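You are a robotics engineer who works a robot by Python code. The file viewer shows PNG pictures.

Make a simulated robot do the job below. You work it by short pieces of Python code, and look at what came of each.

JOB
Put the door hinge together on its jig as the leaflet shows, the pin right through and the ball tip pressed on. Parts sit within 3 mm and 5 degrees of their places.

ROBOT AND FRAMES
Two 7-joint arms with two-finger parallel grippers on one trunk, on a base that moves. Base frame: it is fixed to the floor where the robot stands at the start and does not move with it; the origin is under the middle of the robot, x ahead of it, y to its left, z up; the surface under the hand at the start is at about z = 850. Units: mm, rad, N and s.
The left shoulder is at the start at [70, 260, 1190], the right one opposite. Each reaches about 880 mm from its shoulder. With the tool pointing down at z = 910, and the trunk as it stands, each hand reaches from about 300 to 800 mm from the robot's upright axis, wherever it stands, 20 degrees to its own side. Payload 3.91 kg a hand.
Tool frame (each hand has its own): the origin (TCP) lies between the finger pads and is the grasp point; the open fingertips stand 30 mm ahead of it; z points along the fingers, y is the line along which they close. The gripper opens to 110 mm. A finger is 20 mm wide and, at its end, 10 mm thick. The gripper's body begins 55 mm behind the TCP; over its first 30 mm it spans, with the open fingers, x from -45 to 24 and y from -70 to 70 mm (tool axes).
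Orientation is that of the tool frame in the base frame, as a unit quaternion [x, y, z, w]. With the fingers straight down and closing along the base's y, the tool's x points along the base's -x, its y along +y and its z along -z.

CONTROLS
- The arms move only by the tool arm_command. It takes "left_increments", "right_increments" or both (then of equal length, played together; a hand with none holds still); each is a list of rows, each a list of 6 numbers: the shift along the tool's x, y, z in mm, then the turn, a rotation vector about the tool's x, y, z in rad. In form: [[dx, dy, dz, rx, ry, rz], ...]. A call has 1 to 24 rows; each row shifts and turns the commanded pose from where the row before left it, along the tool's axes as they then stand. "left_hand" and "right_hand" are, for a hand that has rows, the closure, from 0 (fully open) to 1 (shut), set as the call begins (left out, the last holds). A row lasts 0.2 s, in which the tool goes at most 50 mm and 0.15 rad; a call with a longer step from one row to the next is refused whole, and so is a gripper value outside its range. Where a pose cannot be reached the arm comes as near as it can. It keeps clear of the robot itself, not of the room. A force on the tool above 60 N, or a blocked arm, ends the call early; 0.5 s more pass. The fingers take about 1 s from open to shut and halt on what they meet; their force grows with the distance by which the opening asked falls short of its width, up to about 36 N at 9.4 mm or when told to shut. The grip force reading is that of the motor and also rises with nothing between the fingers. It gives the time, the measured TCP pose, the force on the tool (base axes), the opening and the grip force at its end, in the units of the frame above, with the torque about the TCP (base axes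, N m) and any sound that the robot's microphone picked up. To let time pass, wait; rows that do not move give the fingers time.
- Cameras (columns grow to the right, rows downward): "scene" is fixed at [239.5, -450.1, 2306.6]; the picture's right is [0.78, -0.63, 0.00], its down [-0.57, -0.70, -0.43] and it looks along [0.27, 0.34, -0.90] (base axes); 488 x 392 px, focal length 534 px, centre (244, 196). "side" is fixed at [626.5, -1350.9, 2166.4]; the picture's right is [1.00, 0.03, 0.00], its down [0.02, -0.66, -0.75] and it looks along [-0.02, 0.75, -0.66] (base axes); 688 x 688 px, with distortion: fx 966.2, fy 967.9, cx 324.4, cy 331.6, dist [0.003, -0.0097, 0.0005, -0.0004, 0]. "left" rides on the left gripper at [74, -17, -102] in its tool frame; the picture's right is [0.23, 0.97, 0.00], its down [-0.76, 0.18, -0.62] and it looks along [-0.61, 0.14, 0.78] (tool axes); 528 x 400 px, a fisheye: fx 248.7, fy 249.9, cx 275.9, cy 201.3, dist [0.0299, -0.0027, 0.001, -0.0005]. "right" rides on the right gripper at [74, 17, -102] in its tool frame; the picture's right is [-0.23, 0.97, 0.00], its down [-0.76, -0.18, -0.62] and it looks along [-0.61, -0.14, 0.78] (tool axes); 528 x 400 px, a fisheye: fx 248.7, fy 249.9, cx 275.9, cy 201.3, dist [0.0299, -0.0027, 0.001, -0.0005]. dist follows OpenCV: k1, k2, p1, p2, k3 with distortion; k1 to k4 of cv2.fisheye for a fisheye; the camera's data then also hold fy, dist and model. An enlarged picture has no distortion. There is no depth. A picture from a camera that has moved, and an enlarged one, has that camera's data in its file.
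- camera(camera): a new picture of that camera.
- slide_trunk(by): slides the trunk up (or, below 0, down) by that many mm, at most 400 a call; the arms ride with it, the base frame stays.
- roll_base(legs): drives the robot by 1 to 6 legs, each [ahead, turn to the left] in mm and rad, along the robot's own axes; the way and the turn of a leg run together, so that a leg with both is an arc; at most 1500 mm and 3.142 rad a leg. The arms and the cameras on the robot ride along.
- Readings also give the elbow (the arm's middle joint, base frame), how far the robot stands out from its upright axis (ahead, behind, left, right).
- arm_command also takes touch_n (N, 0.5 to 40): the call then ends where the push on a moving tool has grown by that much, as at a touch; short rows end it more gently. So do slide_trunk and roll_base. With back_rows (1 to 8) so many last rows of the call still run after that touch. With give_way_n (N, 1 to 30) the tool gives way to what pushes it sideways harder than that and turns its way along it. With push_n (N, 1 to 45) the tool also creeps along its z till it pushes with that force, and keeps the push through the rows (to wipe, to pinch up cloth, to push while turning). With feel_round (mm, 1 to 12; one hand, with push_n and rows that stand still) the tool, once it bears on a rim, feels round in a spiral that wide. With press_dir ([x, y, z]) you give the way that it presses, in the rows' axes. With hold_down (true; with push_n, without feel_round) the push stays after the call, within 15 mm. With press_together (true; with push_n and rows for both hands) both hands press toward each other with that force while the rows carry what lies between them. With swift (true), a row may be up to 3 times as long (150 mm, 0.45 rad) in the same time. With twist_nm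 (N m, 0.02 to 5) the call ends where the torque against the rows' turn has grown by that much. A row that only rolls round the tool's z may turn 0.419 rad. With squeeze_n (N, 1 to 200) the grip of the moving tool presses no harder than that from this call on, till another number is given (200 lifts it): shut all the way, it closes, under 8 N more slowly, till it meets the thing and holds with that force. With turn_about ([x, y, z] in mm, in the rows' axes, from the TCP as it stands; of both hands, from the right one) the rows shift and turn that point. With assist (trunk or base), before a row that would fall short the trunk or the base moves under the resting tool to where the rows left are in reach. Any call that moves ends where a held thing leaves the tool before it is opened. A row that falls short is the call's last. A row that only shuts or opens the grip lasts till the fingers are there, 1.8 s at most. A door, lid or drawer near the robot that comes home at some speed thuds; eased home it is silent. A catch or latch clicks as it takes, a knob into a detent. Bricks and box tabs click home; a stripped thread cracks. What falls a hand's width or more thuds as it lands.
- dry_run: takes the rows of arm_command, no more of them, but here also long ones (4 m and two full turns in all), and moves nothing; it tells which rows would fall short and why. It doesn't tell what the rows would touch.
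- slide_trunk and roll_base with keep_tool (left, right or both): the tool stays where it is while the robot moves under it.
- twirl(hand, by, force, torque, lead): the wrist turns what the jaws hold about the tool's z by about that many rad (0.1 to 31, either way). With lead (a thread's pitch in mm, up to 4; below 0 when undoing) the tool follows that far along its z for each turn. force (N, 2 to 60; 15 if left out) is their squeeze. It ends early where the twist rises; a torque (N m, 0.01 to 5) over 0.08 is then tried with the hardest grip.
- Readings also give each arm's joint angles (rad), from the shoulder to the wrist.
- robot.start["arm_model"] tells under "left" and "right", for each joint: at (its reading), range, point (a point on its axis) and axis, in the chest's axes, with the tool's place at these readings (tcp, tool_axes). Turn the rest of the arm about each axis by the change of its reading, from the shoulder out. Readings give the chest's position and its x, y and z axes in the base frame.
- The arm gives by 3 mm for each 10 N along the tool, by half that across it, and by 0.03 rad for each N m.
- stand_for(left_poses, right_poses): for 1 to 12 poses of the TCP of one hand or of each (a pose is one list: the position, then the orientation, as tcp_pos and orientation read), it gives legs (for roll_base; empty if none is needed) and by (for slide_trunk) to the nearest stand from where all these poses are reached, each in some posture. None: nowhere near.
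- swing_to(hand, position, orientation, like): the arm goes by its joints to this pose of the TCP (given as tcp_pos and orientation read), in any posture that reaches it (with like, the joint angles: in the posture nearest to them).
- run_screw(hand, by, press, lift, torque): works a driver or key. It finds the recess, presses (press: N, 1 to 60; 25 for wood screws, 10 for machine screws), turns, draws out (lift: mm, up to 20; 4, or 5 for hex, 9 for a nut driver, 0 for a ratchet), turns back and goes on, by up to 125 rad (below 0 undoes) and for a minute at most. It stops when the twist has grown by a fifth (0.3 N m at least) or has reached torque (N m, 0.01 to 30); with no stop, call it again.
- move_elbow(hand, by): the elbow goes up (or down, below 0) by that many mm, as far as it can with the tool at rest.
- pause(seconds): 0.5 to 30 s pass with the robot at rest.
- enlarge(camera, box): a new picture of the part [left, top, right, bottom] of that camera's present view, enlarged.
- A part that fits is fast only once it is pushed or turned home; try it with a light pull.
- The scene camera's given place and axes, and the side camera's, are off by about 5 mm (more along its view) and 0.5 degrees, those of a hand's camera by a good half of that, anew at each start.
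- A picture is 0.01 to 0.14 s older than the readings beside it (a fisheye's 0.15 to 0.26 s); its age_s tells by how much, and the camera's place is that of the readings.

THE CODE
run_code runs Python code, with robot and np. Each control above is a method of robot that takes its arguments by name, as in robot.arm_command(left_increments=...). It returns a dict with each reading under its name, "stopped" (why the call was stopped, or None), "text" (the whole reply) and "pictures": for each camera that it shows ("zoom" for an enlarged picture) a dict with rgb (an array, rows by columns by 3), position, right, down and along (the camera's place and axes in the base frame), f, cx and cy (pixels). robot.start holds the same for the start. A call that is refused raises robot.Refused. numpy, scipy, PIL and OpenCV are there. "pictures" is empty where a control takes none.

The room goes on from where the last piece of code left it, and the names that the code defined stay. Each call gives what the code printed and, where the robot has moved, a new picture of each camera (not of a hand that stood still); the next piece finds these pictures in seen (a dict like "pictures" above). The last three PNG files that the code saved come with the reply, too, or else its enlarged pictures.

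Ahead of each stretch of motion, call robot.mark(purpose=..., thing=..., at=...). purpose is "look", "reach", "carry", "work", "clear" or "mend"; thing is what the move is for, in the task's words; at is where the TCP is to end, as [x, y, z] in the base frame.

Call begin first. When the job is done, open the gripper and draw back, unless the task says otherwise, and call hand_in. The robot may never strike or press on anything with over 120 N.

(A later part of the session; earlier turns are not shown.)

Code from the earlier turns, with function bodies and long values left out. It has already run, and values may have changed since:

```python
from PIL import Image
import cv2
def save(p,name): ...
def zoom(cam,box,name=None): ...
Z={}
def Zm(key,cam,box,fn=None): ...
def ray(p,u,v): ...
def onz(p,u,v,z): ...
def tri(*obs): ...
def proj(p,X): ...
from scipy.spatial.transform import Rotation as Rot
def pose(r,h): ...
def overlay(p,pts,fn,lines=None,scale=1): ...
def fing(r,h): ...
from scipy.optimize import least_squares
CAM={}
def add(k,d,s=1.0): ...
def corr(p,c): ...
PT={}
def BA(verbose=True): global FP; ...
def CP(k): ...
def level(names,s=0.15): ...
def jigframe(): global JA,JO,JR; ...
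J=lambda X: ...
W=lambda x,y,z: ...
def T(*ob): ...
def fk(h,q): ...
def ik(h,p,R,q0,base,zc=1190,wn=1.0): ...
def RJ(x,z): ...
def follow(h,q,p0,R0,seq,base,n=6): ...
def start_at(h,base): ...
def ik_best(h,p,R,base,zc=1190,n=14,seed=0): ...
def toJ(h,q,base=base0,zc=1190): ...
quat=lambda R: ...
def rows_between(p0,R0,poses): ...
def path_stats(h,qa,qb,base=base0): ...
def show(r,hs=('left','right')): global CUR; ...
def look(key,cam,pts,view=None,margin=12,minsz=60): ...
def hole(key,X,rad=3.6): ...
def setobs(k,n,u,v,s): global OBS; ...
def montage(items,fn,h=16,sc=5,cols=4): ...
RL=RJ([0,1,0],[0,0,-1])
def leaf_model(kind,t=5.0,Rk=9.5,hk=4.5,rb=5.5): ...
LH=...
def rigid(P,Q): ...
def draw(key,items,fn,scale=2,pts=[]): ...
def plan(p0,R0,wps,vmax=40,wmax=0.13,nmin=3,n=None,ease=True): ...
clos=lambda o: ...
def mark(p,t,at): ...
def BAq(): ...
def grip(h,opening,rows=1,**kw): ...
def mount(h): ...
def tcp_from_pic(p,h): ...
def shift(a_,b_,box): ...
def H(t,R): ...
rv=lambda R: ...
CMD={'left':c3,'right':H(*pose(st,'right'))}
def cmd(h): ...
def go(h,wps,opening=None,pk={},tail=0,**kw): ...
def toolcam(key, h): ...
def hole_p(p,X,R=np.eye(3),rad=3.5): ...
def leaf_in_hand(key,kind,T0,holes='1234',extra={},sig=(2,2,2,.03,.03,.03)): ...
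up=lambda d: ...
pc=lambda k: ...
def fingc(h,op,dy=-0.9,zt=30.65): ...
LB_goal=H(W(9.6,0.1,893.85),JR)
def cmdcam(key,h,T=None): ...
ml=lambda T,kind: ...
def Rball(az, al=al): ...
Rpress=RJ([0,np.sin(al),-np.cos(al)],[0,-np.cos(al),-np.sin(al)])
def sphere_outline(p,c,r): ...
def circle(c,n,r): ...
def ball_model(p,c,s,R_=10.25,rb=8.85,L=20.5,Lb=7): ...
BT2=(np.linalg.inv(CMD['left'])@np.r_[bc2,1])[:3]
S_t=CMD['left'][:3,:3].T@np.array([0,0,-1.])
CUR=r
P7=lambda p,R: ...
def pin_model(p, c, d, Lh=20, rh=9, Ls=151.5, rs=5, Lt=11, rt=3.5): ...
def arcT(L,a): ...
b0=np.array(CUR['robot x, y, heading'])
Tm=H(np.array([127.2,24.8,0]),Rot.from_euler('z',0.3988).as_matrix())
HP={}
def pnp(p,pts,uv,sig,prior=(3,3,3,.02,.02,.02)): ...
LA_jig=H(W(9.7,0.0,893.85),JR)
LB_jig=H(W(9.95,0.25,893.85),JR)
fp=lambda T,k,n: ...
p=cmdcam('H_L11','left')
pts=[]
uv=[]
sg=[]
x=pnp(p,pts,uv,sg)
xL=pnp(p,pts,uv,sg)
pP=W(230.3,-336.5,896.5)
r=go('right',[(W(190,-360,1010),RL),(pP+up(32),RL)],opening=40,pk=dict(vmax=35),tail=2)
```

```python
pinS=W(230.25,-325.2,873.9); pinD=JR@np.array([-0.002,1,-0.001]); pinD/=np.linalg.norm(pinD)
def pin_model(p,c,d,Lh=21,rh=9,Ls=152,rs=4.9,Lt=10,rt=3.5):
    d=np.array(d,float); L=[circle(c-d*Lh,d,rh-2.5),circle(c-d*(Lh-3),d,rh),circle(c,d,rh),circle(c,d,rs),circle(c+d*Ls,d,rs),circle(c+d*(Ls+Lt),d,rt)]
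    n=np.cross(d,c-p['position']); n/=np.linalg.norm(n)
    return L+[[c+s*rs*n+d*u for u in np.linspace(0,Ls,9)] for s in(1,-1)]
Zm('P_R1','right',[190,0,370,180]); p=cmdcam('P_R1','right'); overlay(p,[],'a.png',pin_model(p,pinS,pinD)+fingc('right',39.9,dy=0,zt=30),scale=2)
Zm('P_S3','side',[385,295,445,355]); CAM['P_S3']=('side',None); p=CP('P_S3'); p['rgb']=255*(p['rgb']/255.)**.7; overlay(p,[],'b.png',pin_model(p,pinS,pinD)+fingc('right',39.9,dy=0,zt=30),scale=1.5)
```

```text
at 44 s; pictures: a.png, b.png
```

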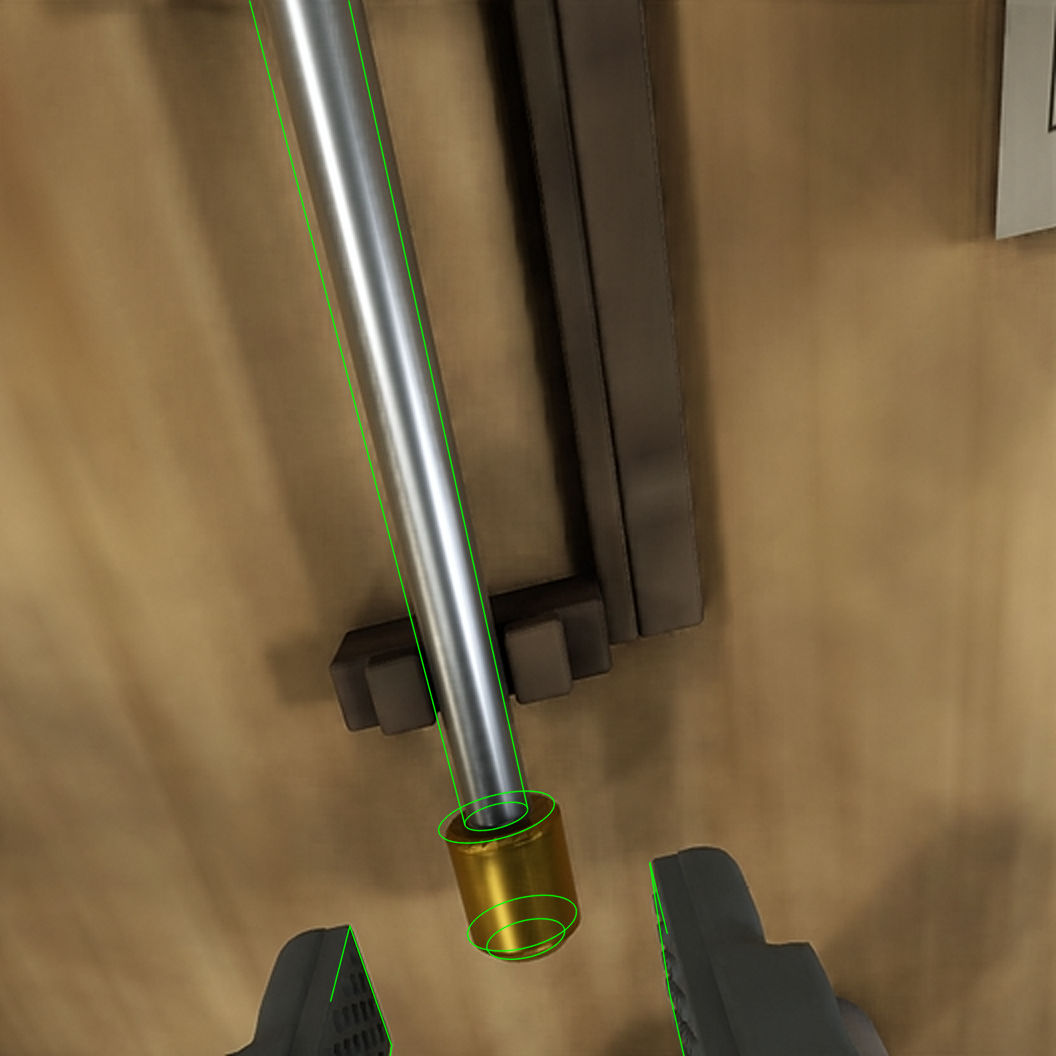

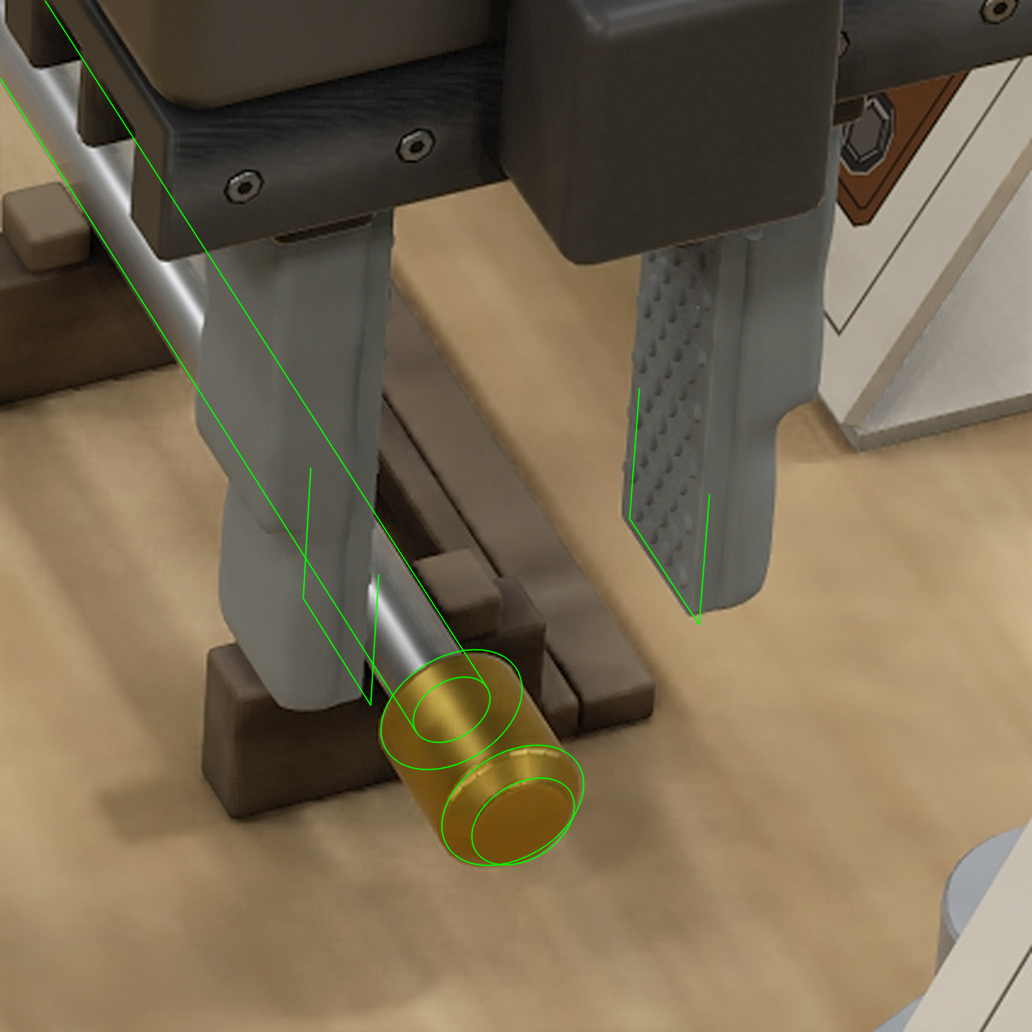

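```python
def fix(h,dp,dw):
    t,R=cmd(h); CMD[h]=H(t+JR@np.array(dp,float),Rot.from_rotvec(JR@np.array(dw,float)).as_matrix()@R)
fix('right',[-0.5,0.5,0.3],[0,0,0.009])
r=go('right',[(pP,RL)],pk=dict(n=4),tail=2)
Zm('P_R2','right',[180,10,380,210]); p=cmdcam('P_R2','right'); overlay(p,[],'a.png',pin_model(p,pinS,pinD)+fingc('right',39.9,dy=0,zt=30),scale=2)
Zm('P_S4','side',[385,295,445,355]); CAM['P_S4']=('side',None); p=CP('P_S4'); p['rgb']=255*(p['rgb']/255.)**.7; overlay(p,[],'b.png',fingc('right',39.9,dy=0,zt=30),scale=1.5)
```

```text
t 45.5 stopped None
right J [ 230.49 -336.2   896.7 ] x [0. 1. 0.] z [-0.01  0.   -1.  ] F(J) [ 0.21 -0.29 -0.2 ] Tq(J) [-0.02  0.02 -0.01] open 39.9 0.0 q [ 1.8   0.21 -2.21  1.35 -1.04  0.35 -1.95]
right joints allow a turn about the tool's z of: [5.061, -1.222] chest [126.9, 25.5, 1190.9]
at 46 s; pictures: scene, right, side, a.png, b.png
```

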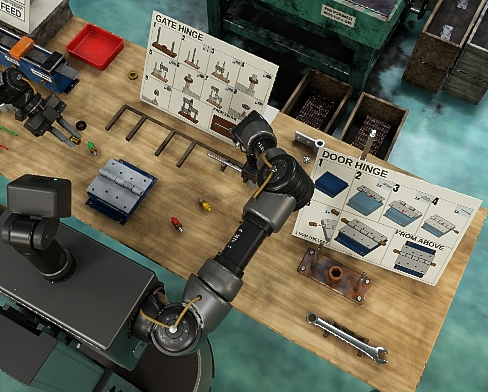

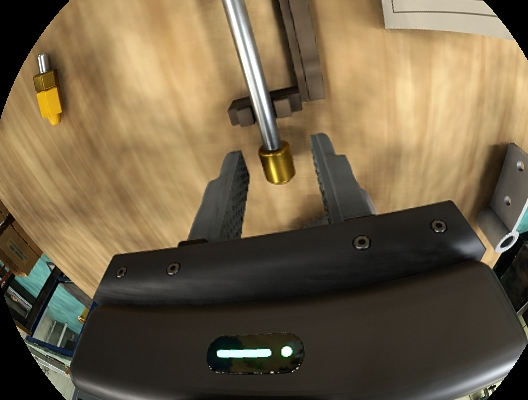

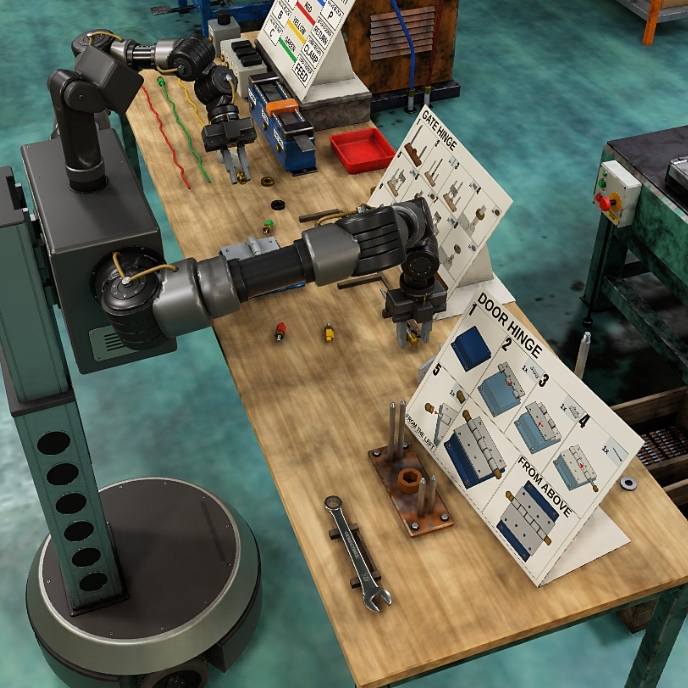

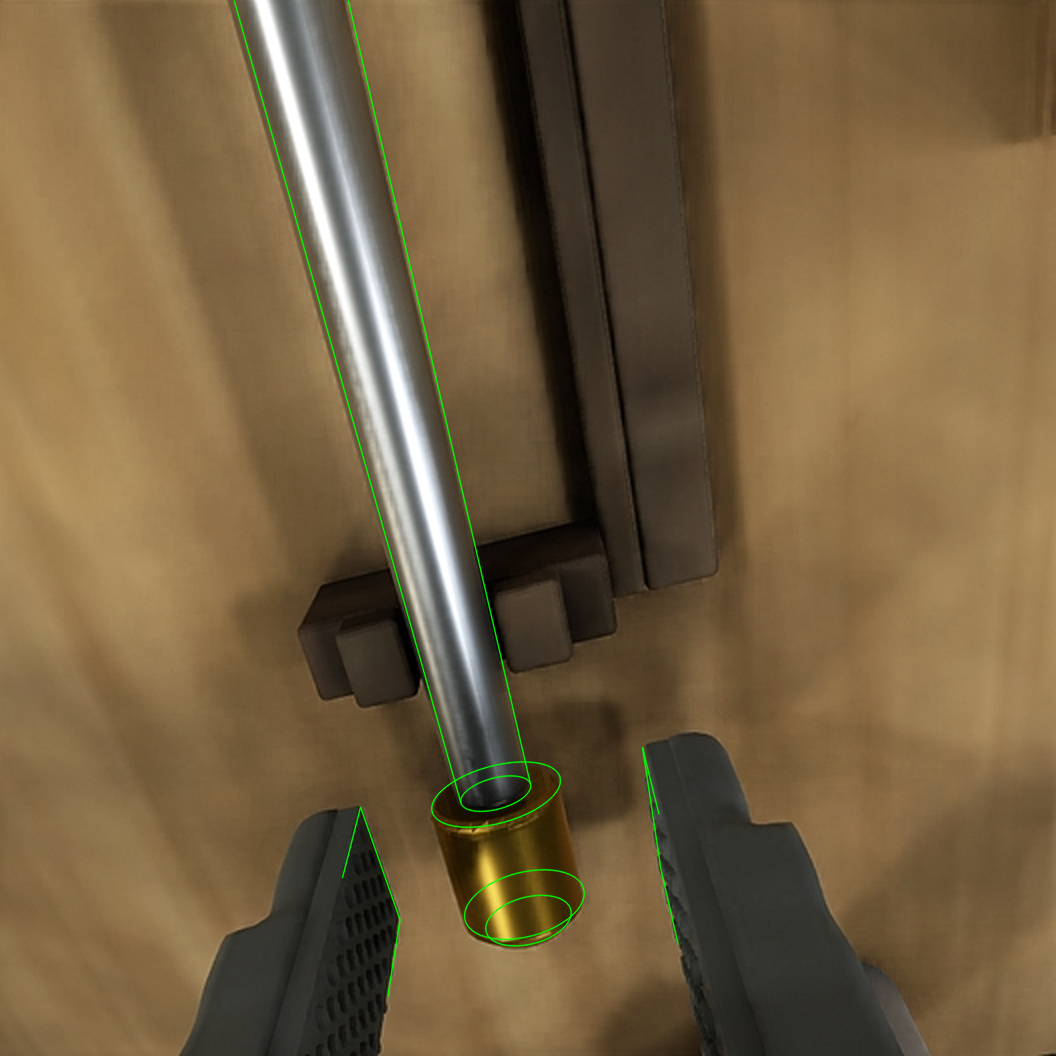

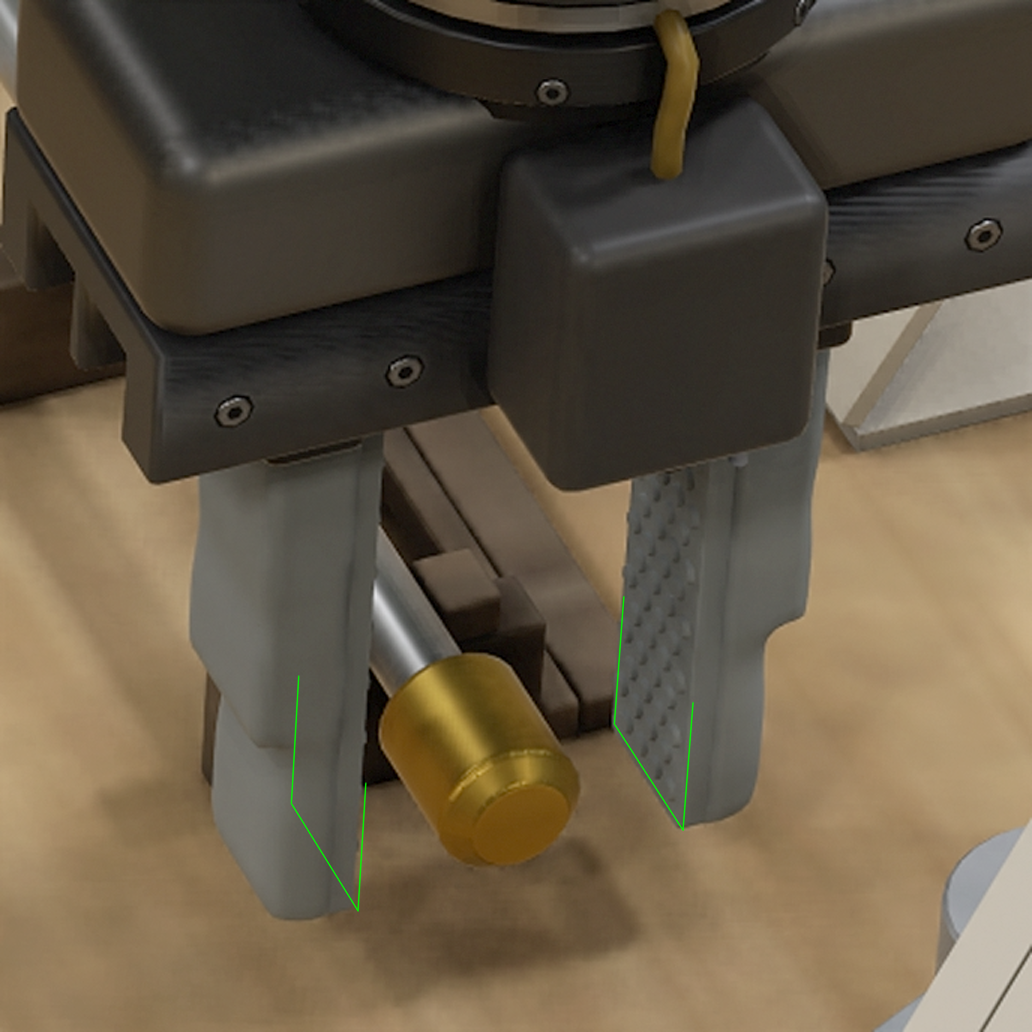

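```python
r=grip('right',0)
Zm('P_R3','right',[180,10,380,210])
Ti=np.linalg.inv(CMD['right']); PS_t=(Ti@np.r_[pinS,1])[:3]; PD_t=Ti[:3,:3]@pinD; print(PS_t,PD_t)
if 14<r['right_opening']<19:
    pI=W(9.8,-75-25-162,898.35)-RL@PS_t; print(J(pI))
    mark('carry','hinge pin',pI)
    p0,R0=cmd('right')
    r=go('right',[(p0+up(28),RL),(W(170,-322,945),RL),(W(40,-282,935),RL),(pI+up(2),RL)],pk=dict(vmax=26),tail=2)
    Zm('P_R4','right',[180,10,380,210]); p=cmdcam('P_R4','right')
    c_=(CMD['right']@np.r_[PS_t,1])[:3]; d_=CMD['right'][:3,:3]@PD_t
    overlay(p,[],'a.png',pin_model(p,c_,d_),scale=2)
```

```text
t 46.3 stopped None
right J [ 230.75 -336.08  896.6 ] x [0. 1. 0.] z [-0.01  0.   -1.  ] F(J) [-0.32  0.01  0.8 ] Tq(J) [-0.   -0.03  0.01] open 17.3 36.4 q [ 1.8   0.21 -2.21  1.35 -1.04  0.35 -1.95]
right joints allow a turn about the tool's z of: [5.061, -1.222] chest [127.0, 25.5, 1190.9]
[11.3  -0.05 22.6 ] [ 1. -0.  0.]
[   9.85 -273.3   920.95]
t 49.5 stopped None
right J [  10.22 -272.27  923.8 ] x [ 0.  1. -0.] z [-0.01 -0.   -1.  ] F(J) [ 0.04  0.95 -1.8 ] Tq(J) [-0.07 -0.02  0.05] open 16.7 35.9 q [ 1.86  0.2  -1.96  2.21 -1.14  0.04 -1.14]
right joints allow a turn about the tool's z of: [4.014, -1.745] chest [127.1, 25.5, 1190.9]
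at 50 s; pictures: scene, right, side, a.png
```

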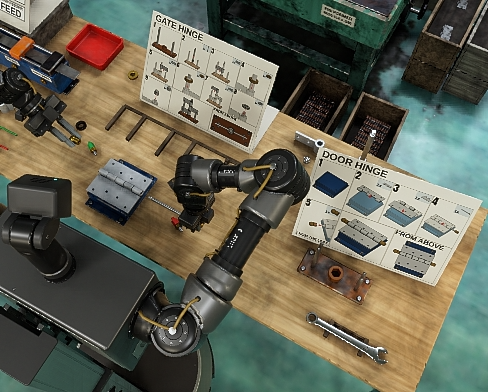

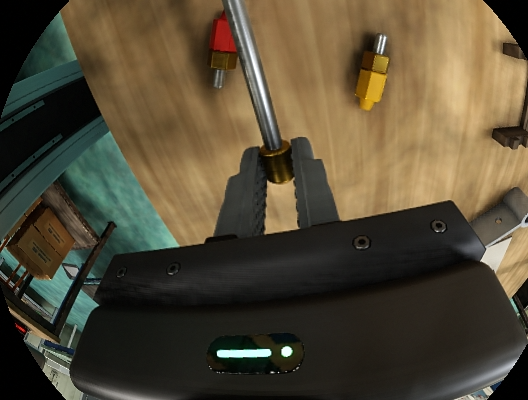

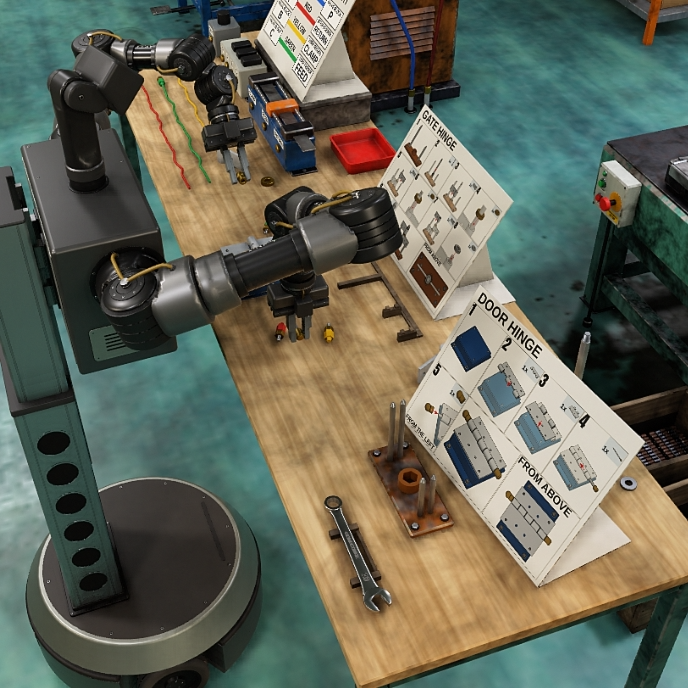

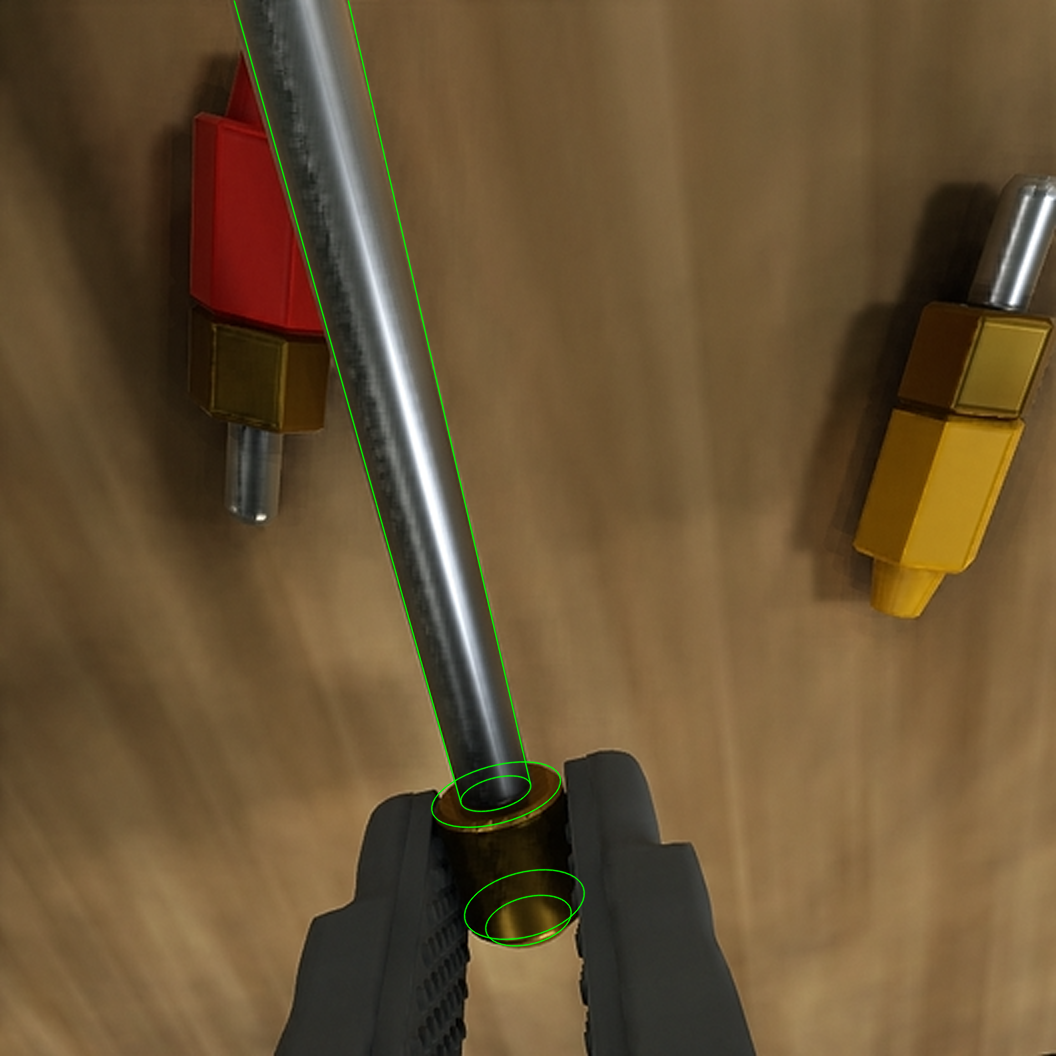

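```python
Zm('T_L1','left',[235,95,295,155]); pL=corr(cmdcam('T_L1','left'),xL); q=dict(pL); q['rgb']=255*(q['rgb']/255.)**.7
overlay(q,[],'a.png',pin_model(pL,c_,d_)[4:]+[circle(W(9.7,-75,898.35),JR[:,1],9.5)],scale=2)
Zm('T_C1','scene',[132,180,182,220]); CAM['T_C1']=('scene',None); p=CP('T_C1')
overlay(p,[],'b.png',pin_model(p,c_,d_)[4:]+[circle(W(9.7,-75,898.35),JR[:,1],9.5)],scale=2)
overlay(q,[],'c.png',[],scale=2)
```

```text
at 50 s; pictures: a.png, b.png, c.png
```

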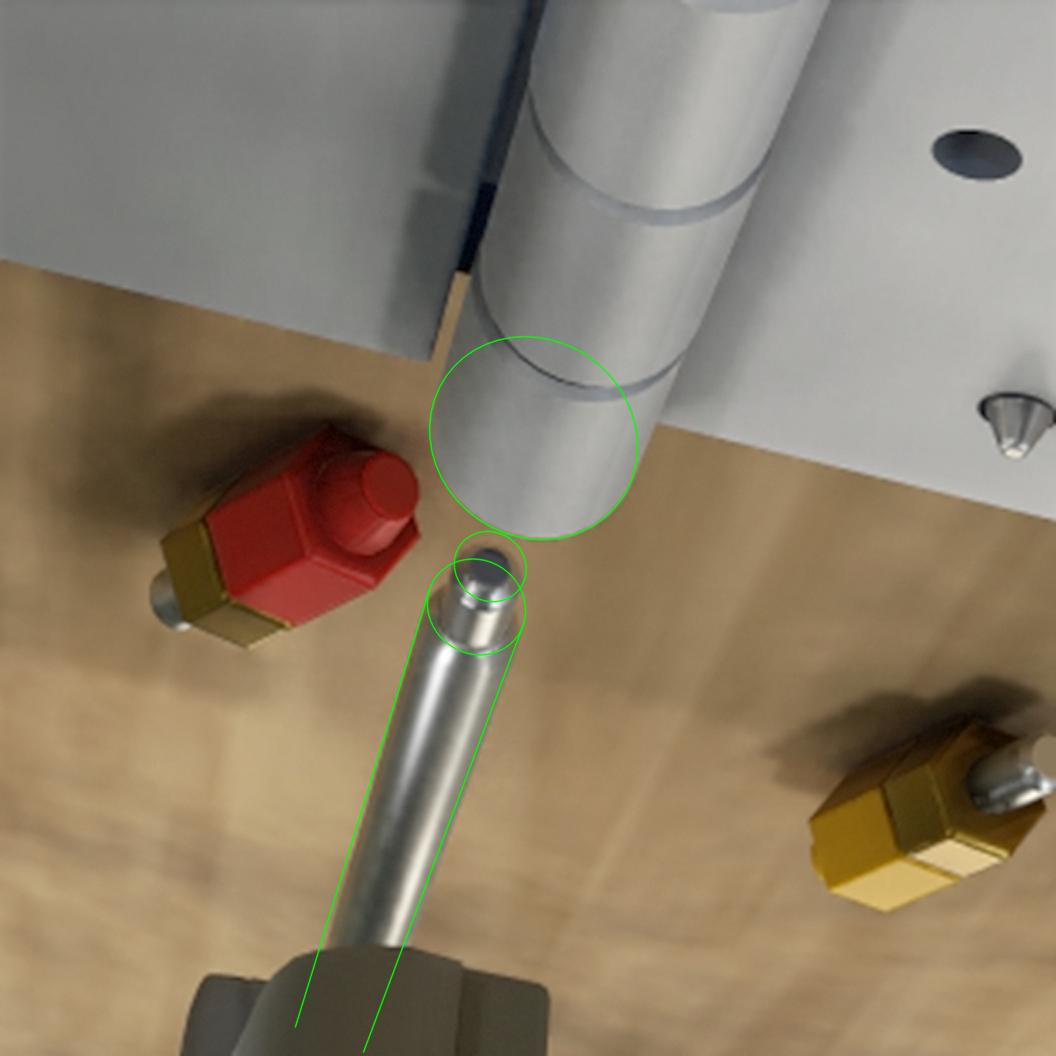

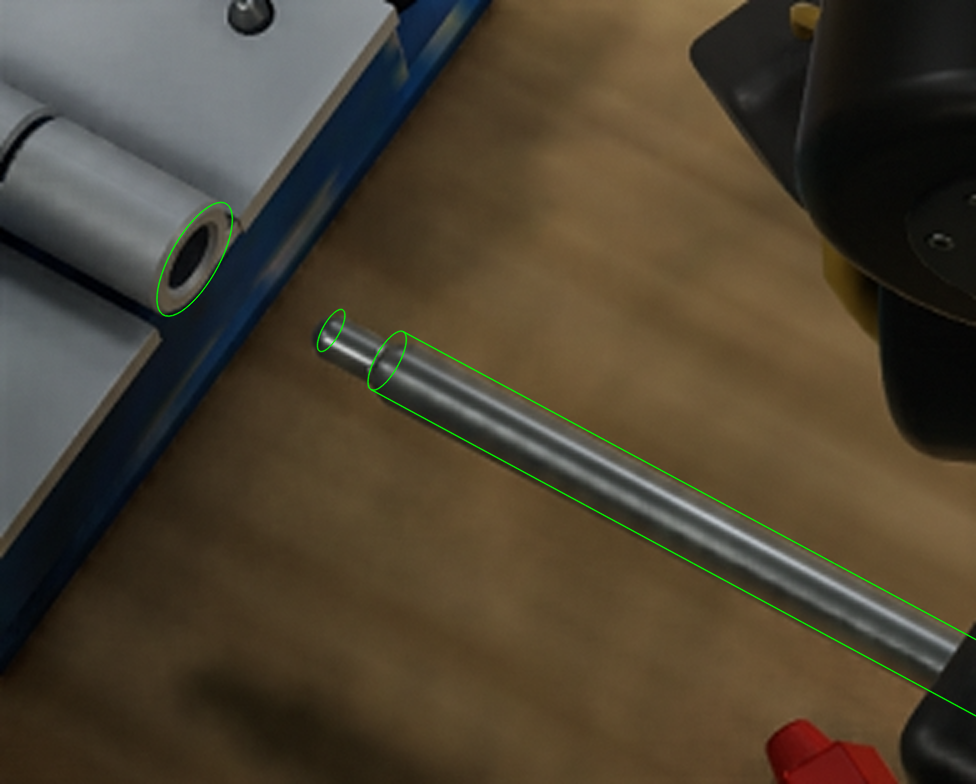

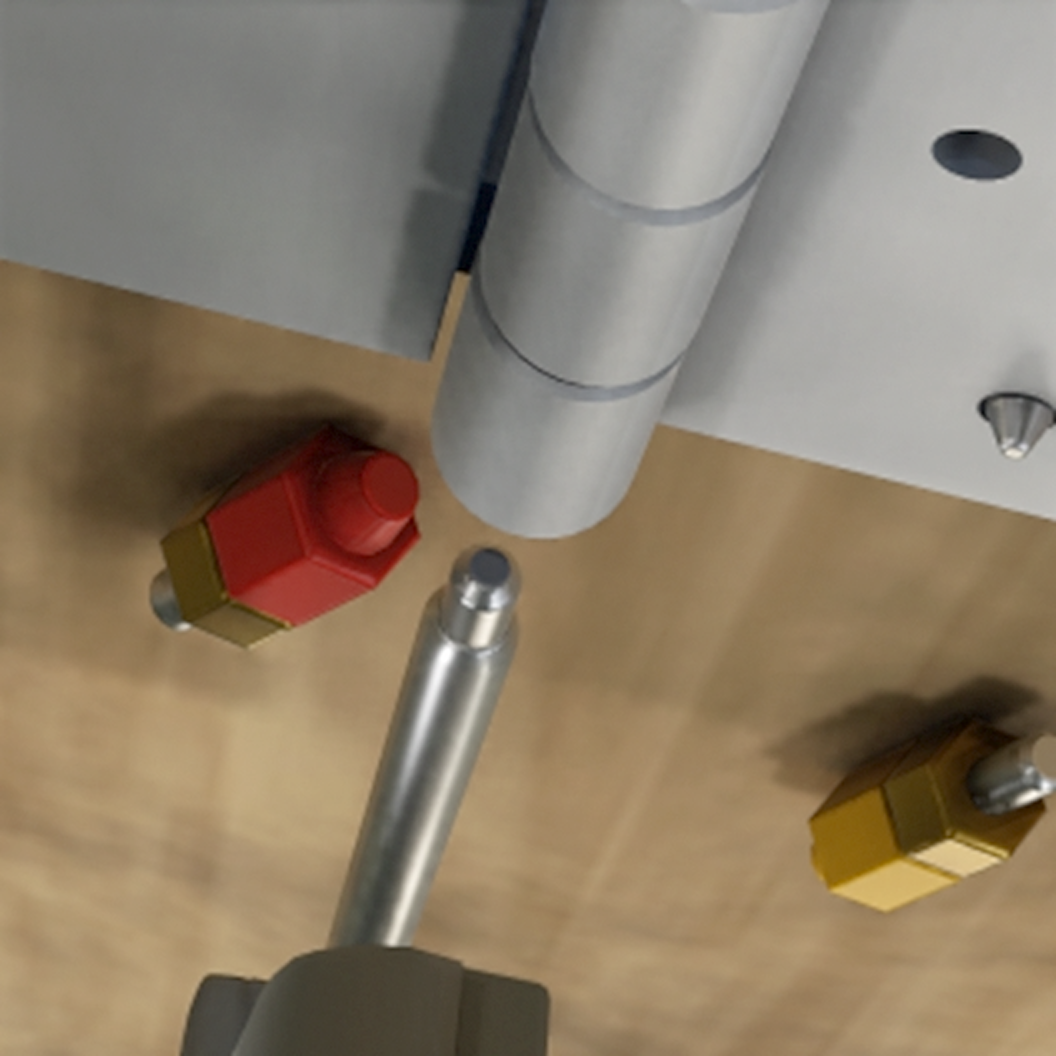

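```python
X,e=tri((pL,487.5/2-.25,568/2-.25),(CP('T_C1'),325/2-.25,330/2-.25)); print(J(X),e,'pred',J(c_+162*d_))
# shaft line from the scene and left cameras
from scipy.ndimage import map_coordinates
def shaft_off(p,c,d,us,rs=4.9):
    out=[]; g=p['rgb'].astype(float)
    for u in us:
        X=c+d*u; n=np.cross(d,X-p['position']); n/=np.linalg.norm(n); w=np.linspace(-8,8,161)
        uv=np.array([proj(p,X+n*a) for a in w]); 
        if uv.min()<0 or uv[:,0].max()>g.shape[1]-1 or uv[:,1].max()>g.shape[0]-1: continue
        col=np.array([map_coordinates(g[...,i],uv.T[::-1],order=1) for i in range(3)])
        s=(col[0]-col[2])/(col.sum(0)+20); ds=np.gradient(cv2.GaussianBlur(s[None],(0,0),2)[0])
        a=w[np.argmin(np.where(w<-2.5,ds,0))]; b=w[np.argmax(np.where(w>2.5,ds,0))]
        out.append((u,round((a+b)/2,2),round(b-a,1),(JR.T@n).round(2).tolist()))
    return out
for o in shaft_off(pL,c_,d_,[145,130,110,90,70]): print('L',o)
for o in shaft_off(CP('T_C1'),c_,d_,[145,130,110,90,70]): print('C',o)
for o in shaft_off(cmdcam('P_R4','right'),c_,d_,[10,20,30,70]): print('R',o)
```

```text
[  9.09 -99.44 900.63] [0.17, 0.17] pred [   9.48 -100.    900.19]
L (145, np.float64(-0.35), np.float64(9.3), [-0.99, -0.0, -0.14])
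L (130, np.float64(-0.4), np.float64(9.4), [-0.99, -0.0, -0.14])
L (110, np.float64(-0.8), np.float64(8.8), [-0.99, -0.0, -0.14])
L (90, np.float64(-1.05), np.float64(8.5), [-0.99, -0.0, -0.14])
L (70, np.float64(-1.25), np.float64(8.7), [-0.99, -0.0, -0.14])
C (145, np.float64(0.55), np.float64(9.5), [-0.95, -0.0, -0.31])
C (130, np.float64(0.35), np.float64(9.5), [-0.95, -0.0, -0.31])
C (110, np.float64(-0.2), np.float64(8.6), [-0.95, -0.0, -0.31])
C (90, np.float64(-0.9), np.float64(7.0), [-0.95, -0.0, -0.31])
C (70, np.float64(-0.95), np.float64(7.3), [-0.95, -0.0, -0.31])
R (10, np.float64(0.6), np.float64(7.6), [-0.99, -0.0, 0.12])
R (20, np.float64(0.65), np.float64(7.7), [-0.99, -0.0, 0.12])
R (30, np.float64(0.7), np.float64(7.6), [-0.99, -0.0, 0.12])
R (70, np.float64(0.9), np.float64(9.0), [-0.99, -0.0, 0.12])
at 50 s; pictures: none, as the robot has not moved
```

```python
def strip(p,c,d,u0=-25,u1=170,sc=5,ws=12,W_=11):
    us=np.arange(u0,u1,1/sc); ws_=np.arange(-W_,W_,1/ws); n=np.cross(d,c-p['position']); n/=np.linalg.norm(n)
    P=c+us[None,:,None]*d+ws_[:,None,None]*n-p['position']; z=P@p['along']
    mx=p['cx']+p['f']*(P@p['right'])/z; my=p['cy']+p['f']*(P@p['down'])/z
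    im=cv2.remap(np.clip(255*(p['rgb']/255.)**.7,0,255).astype(np.uint8),mx.astype(np.float32),my.astype(np.float32),cv2.INTER_CUBIC)
    for w in(-4.9,4.9):
        y=int(round((w+W_)*ws)); im[y,::6]=(0,255,0); im[y,1::6]=(0,255,0)
    for u in range(0,int(u1),20): cv2.putText(im,str(u),(int((u-u0)*sc),12),0,.4,(255,255,0)); im[:6,int((u-u0)*sc)]=(255,255,0)
    cv2.putText(im,'down='+str((JR.T@n).round(2)),(2,im.shape[0]-5),0,.4,(255,255,0))
    return im
Zm('P_S5','side',[275,305,325,355]); CAM['P_S5']=('side',None)
Zm('T_C2','scene',[140,183,200,231]); CAM['T_C2']=('scene',None)
Image.fromarray(np.vstack([strip(pL,c_,d_),strip(CP('T_C2'),c_,d_),strip(cmdcam('P_R4','right'),c_,d_)])).save('a.png')
p=CP('P_S5'); p['rgb']=255*(p['rgb']/255.)**.7; overlay(p,[],'b.png',pin_model(p,c_,d_)[:2]+fingc('right',16.7,dy=0,zt=30),scale=1.5)
t,R=pose(CUR,'right'); print(1000*JR.T@Rot.from_matrix(R@RL.T).as_rotvec()); t,R=tcp_from_pic(Z['P_R4'],'right'); print(J(t),1000*JR.T@Rot.from_matrix(R@RL.T).as_rotvec(),J(cmd('right')[0]))
```

```text
[-0.09  7.21 -3.5 ]
[  10.32 -272.98  923.63] [-2.47  2.76 -4.14] [   9.85 -273.3   922.95]
at 50 s; pictures: a.png, b.png
```

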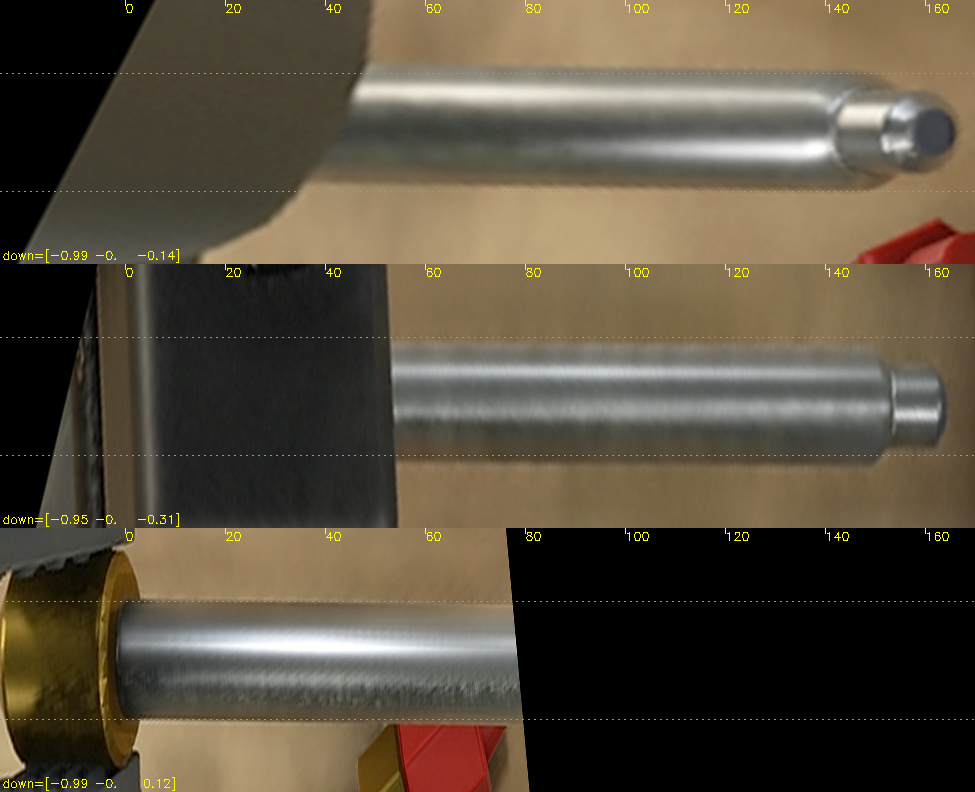

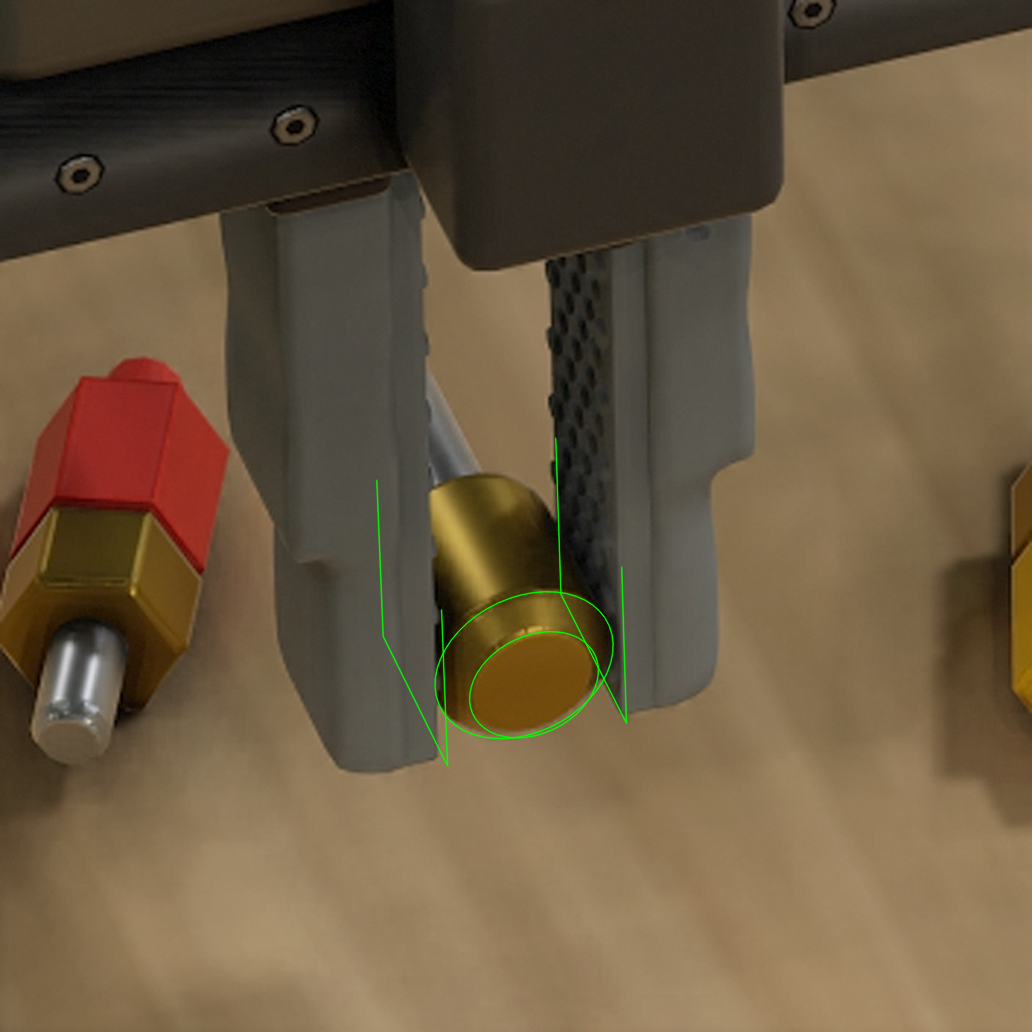

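```python
fix('right',[-0.3,0.4,0.2],[0,0,0])
Rins=Rot.from_rotvec(JR@np.array([0.001,0,-0.002])).as_matrix()@RL
def pin_at(y): return W(9.8,y,898.35)-Rins@PS_t   # y of the head's shoulder
mark('work','hinge pin',pin_at(-75))
rows,poses=plan(*cmd('right'),[(pin_at(-244),Rins)],n=3,ease=False)
r=robot.arm_command(right_increments=rows+rows_between(*poses[-1],[(pin_at(y),Rins) for y in np.linspace(-244,-165,9)[1:]]),touch_n=8); show(r,('right',))
if r['stopped'] is None: CMD['right']=H(pin_at(-165),Rins)
print(J(pin_at(-165)))
Zm('T_L2','left',[215,40,325,150]); save(Z['T_L2'],'a.png')
```

```text
t 53.8 stopped None
right J [  10.84 -174.73  921.3 ] x [0.01 1.   0.  ] z [ 0.  0. -1.] F(J) [-1.22  1.01 -1.3 ] Tq(J) [-0.03  0.03  0.11] open 16.7 35.9 q [ 1.84 -0.05 -1.92  1.98 -1.14  0.1  -1.09]
right joints allow a turn about the tool's z of: [4.014, -1.92] chest [127.3, 25.8, 1192.5]
[   9.83 -176.32  920.94]
at 54 s; pictures: scene, right, side, a.png
```

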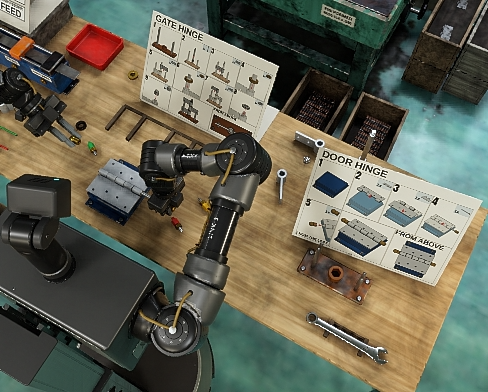

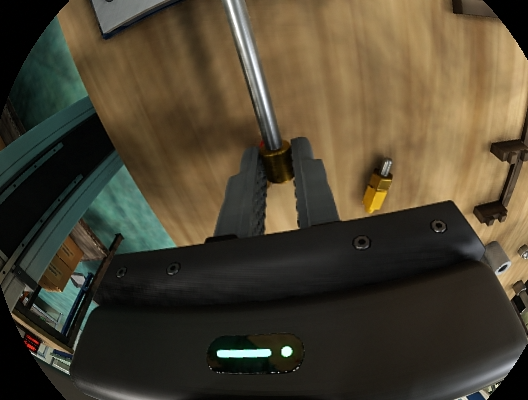

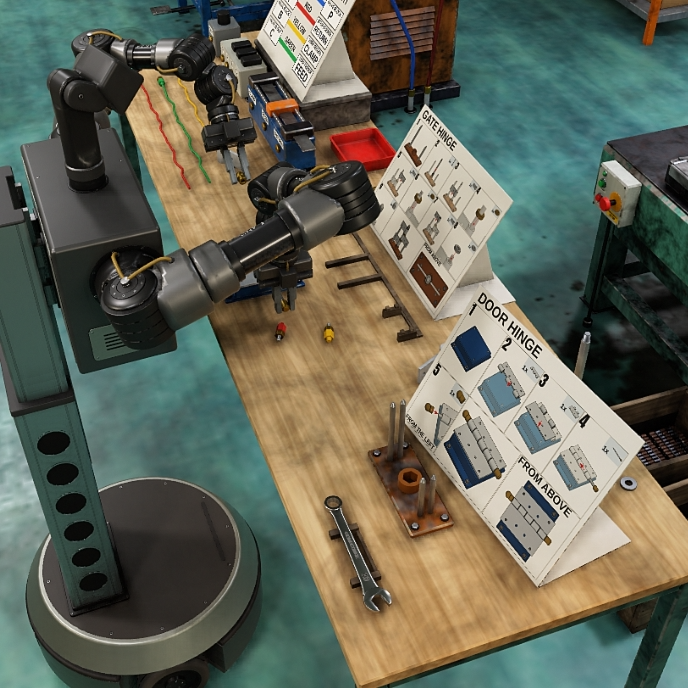

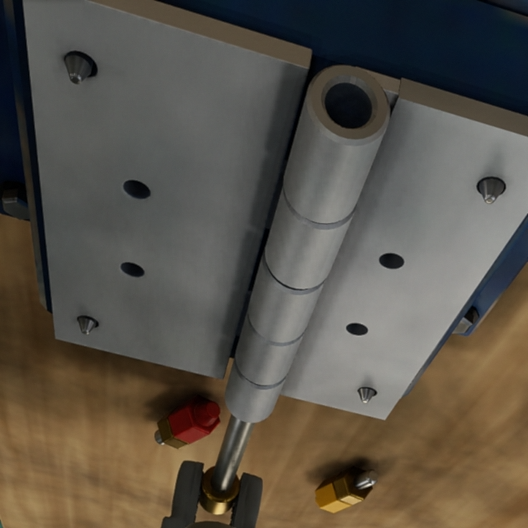

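```python
fix('right',[0.3,0.4,0],[0,0,-0.003])
r=robot.arm_command(right_increments=rows_between(*cmd('right'),[(pin_at(y),Rins) for y in list(np.linspace(-165,-81,9)[1:])+[-78,-76,-74.5,-73.5]])+[[0]*6]*2,touch_n=12); show(r,('right',))
if r['stopped'] is None: CMD['right']=H(pin_at(-73.5),Rins)
print(J(pin_at(-75)))
Zm('T_L3','left',[215,40,325,150]); save(Z['T_L3'],'a.png')
Zm('P_R5','right',[220,90,330,200]); save(Z['P_R5'],'b.png')
```

```text
t 58.5 stopped None
right J [ 10.72 -85.16 920.7 ] x [0. 1. 0.] z [-0.  0. -1.] F(J) [ 0.08 -2.28 -2.1 ] Tq(J) [-0.16  0.03  0.01] open 16.7 36.5 q [ 1.83 -0.27 -1.89  1.7  -1.16  0.2  -1.14]
right joints allow a turn about the tool's z of: [4.189, -1.92] chest [127.5, 25.6, 1192.5]
[  9.83 -86.32 920.94]
at 59 s; pictures: scene, right, side, a.png, b.png
```

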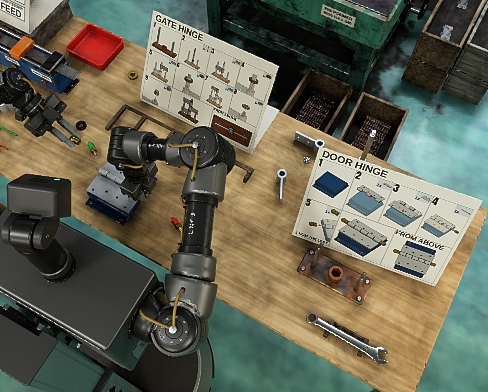

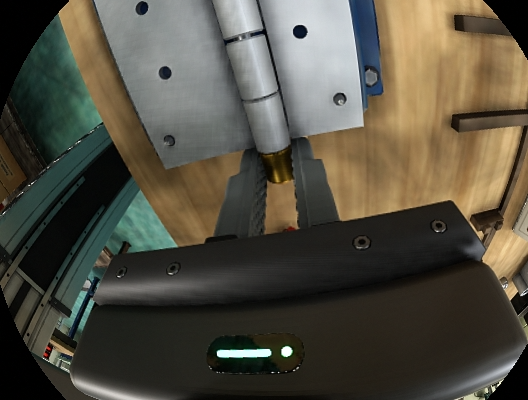

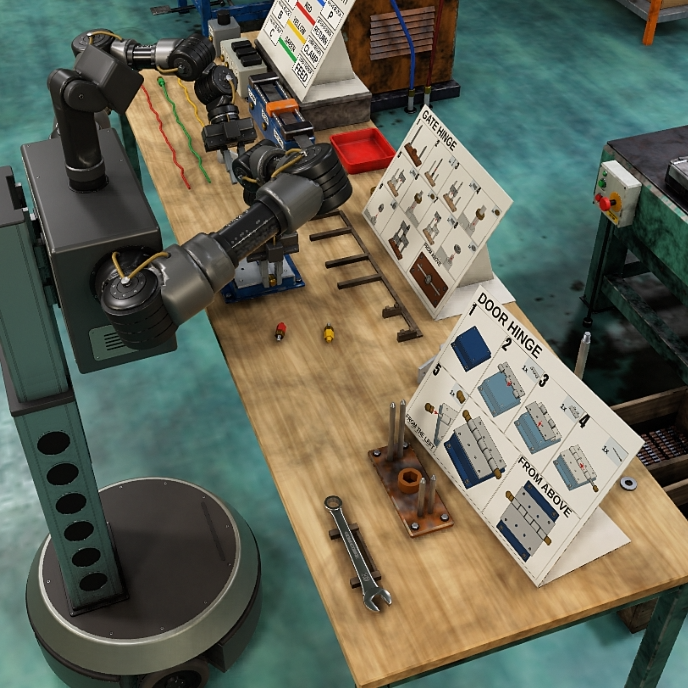

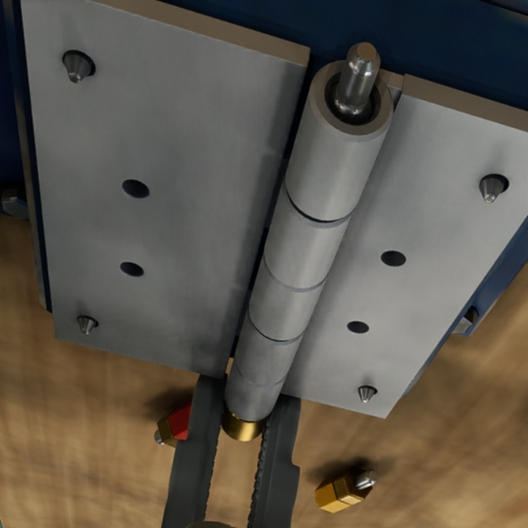

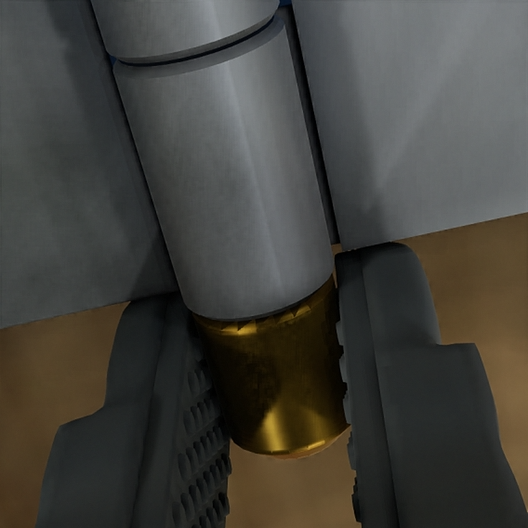

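```python
def camH(p): return H(np.array(p['position']),np.array([p['right'],p['down'],p['along']]).T)
def ony(p,u,v,y):
    o,d=ray(p,u,v); oj=J(o); dj=JR.T@d; return oj+dj*(y-oj[1])/dj[1]
p3=corr(cmdcam('T_L3','left'),xL); print('stub tip',ony(p3,362.5,51,87.5))
Ttrue=camH(p3)@np.linalg.inv(camH(toolcam('T_L3','left'))); c,Rc=cmd('left')
print('true-cmd',JR.T@(Ttrue[:3,3]-c),1000*JR.T@Rot.from_matrix(Ttrue[:3,:3]@Rc.T).as_rotvec())
Zm('ball_L4','left',[225,125,335,235]); p=toolcam('ball_L4','left'); p['rgb']=255*(p['rgb']/255.)**.6; overlay(p,[],'a.png',ball_model(p,BT2,S_t),scale=2)
CMD['left']=H(Ttrue[:3,3],Rot.from_matrix(Ttrue[:3,:3]).as_matrix())
def ball_at(y,x=9.9,z=898.35,R=None): 
    R=Rpress if R is None else R
    return W(x,y+20.5,z)-R@BT2   # y of the socket's mouth
print(JR.T@Rpress@S_t, J(ball_at(110)))
wl=[(ball_at(118)+up(40),Rpress),(ball_at(110),Rpress)]
rows,_=plan(*cmd('left'),wl,vmax=28); d=robot.dry_run(left_increments=rows)['text']; print(d)
if d.startswith('every'):
    mark('carry','ball tip',ball_at(76))
    r=go('left',wl,pk=dict(vmax=28),tail=2)
```

```text
stub tip [  8.96  87.5  897.01]
true-cmd [-0.42  1.91 -1.32] [-2.44 -3.52  3.22]
[ 0. -1.  0.] [ 10.87 143.23 911.28]
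every row is in reach
t 60.4 stopped None
left J [ 11.1  143.48 911.6 ] x [ 0.    0.71 -0.71] z [-0.   -0.71 -0.71] F(J) [ 0.5   0.45 -0.3 ] Tq(J) [ 0.02 -0.01 -0.01] open 18.4 36.0 q [ 1.41  1.3  -1.69  2.04 -0.83  0.44  0.77]
left joints allow a turn about the tool's z of: [3.665, -2.094] chest [127.5, 25.5, 1192.5]
at 60 s; pictures: scene, left, side, a.png
```

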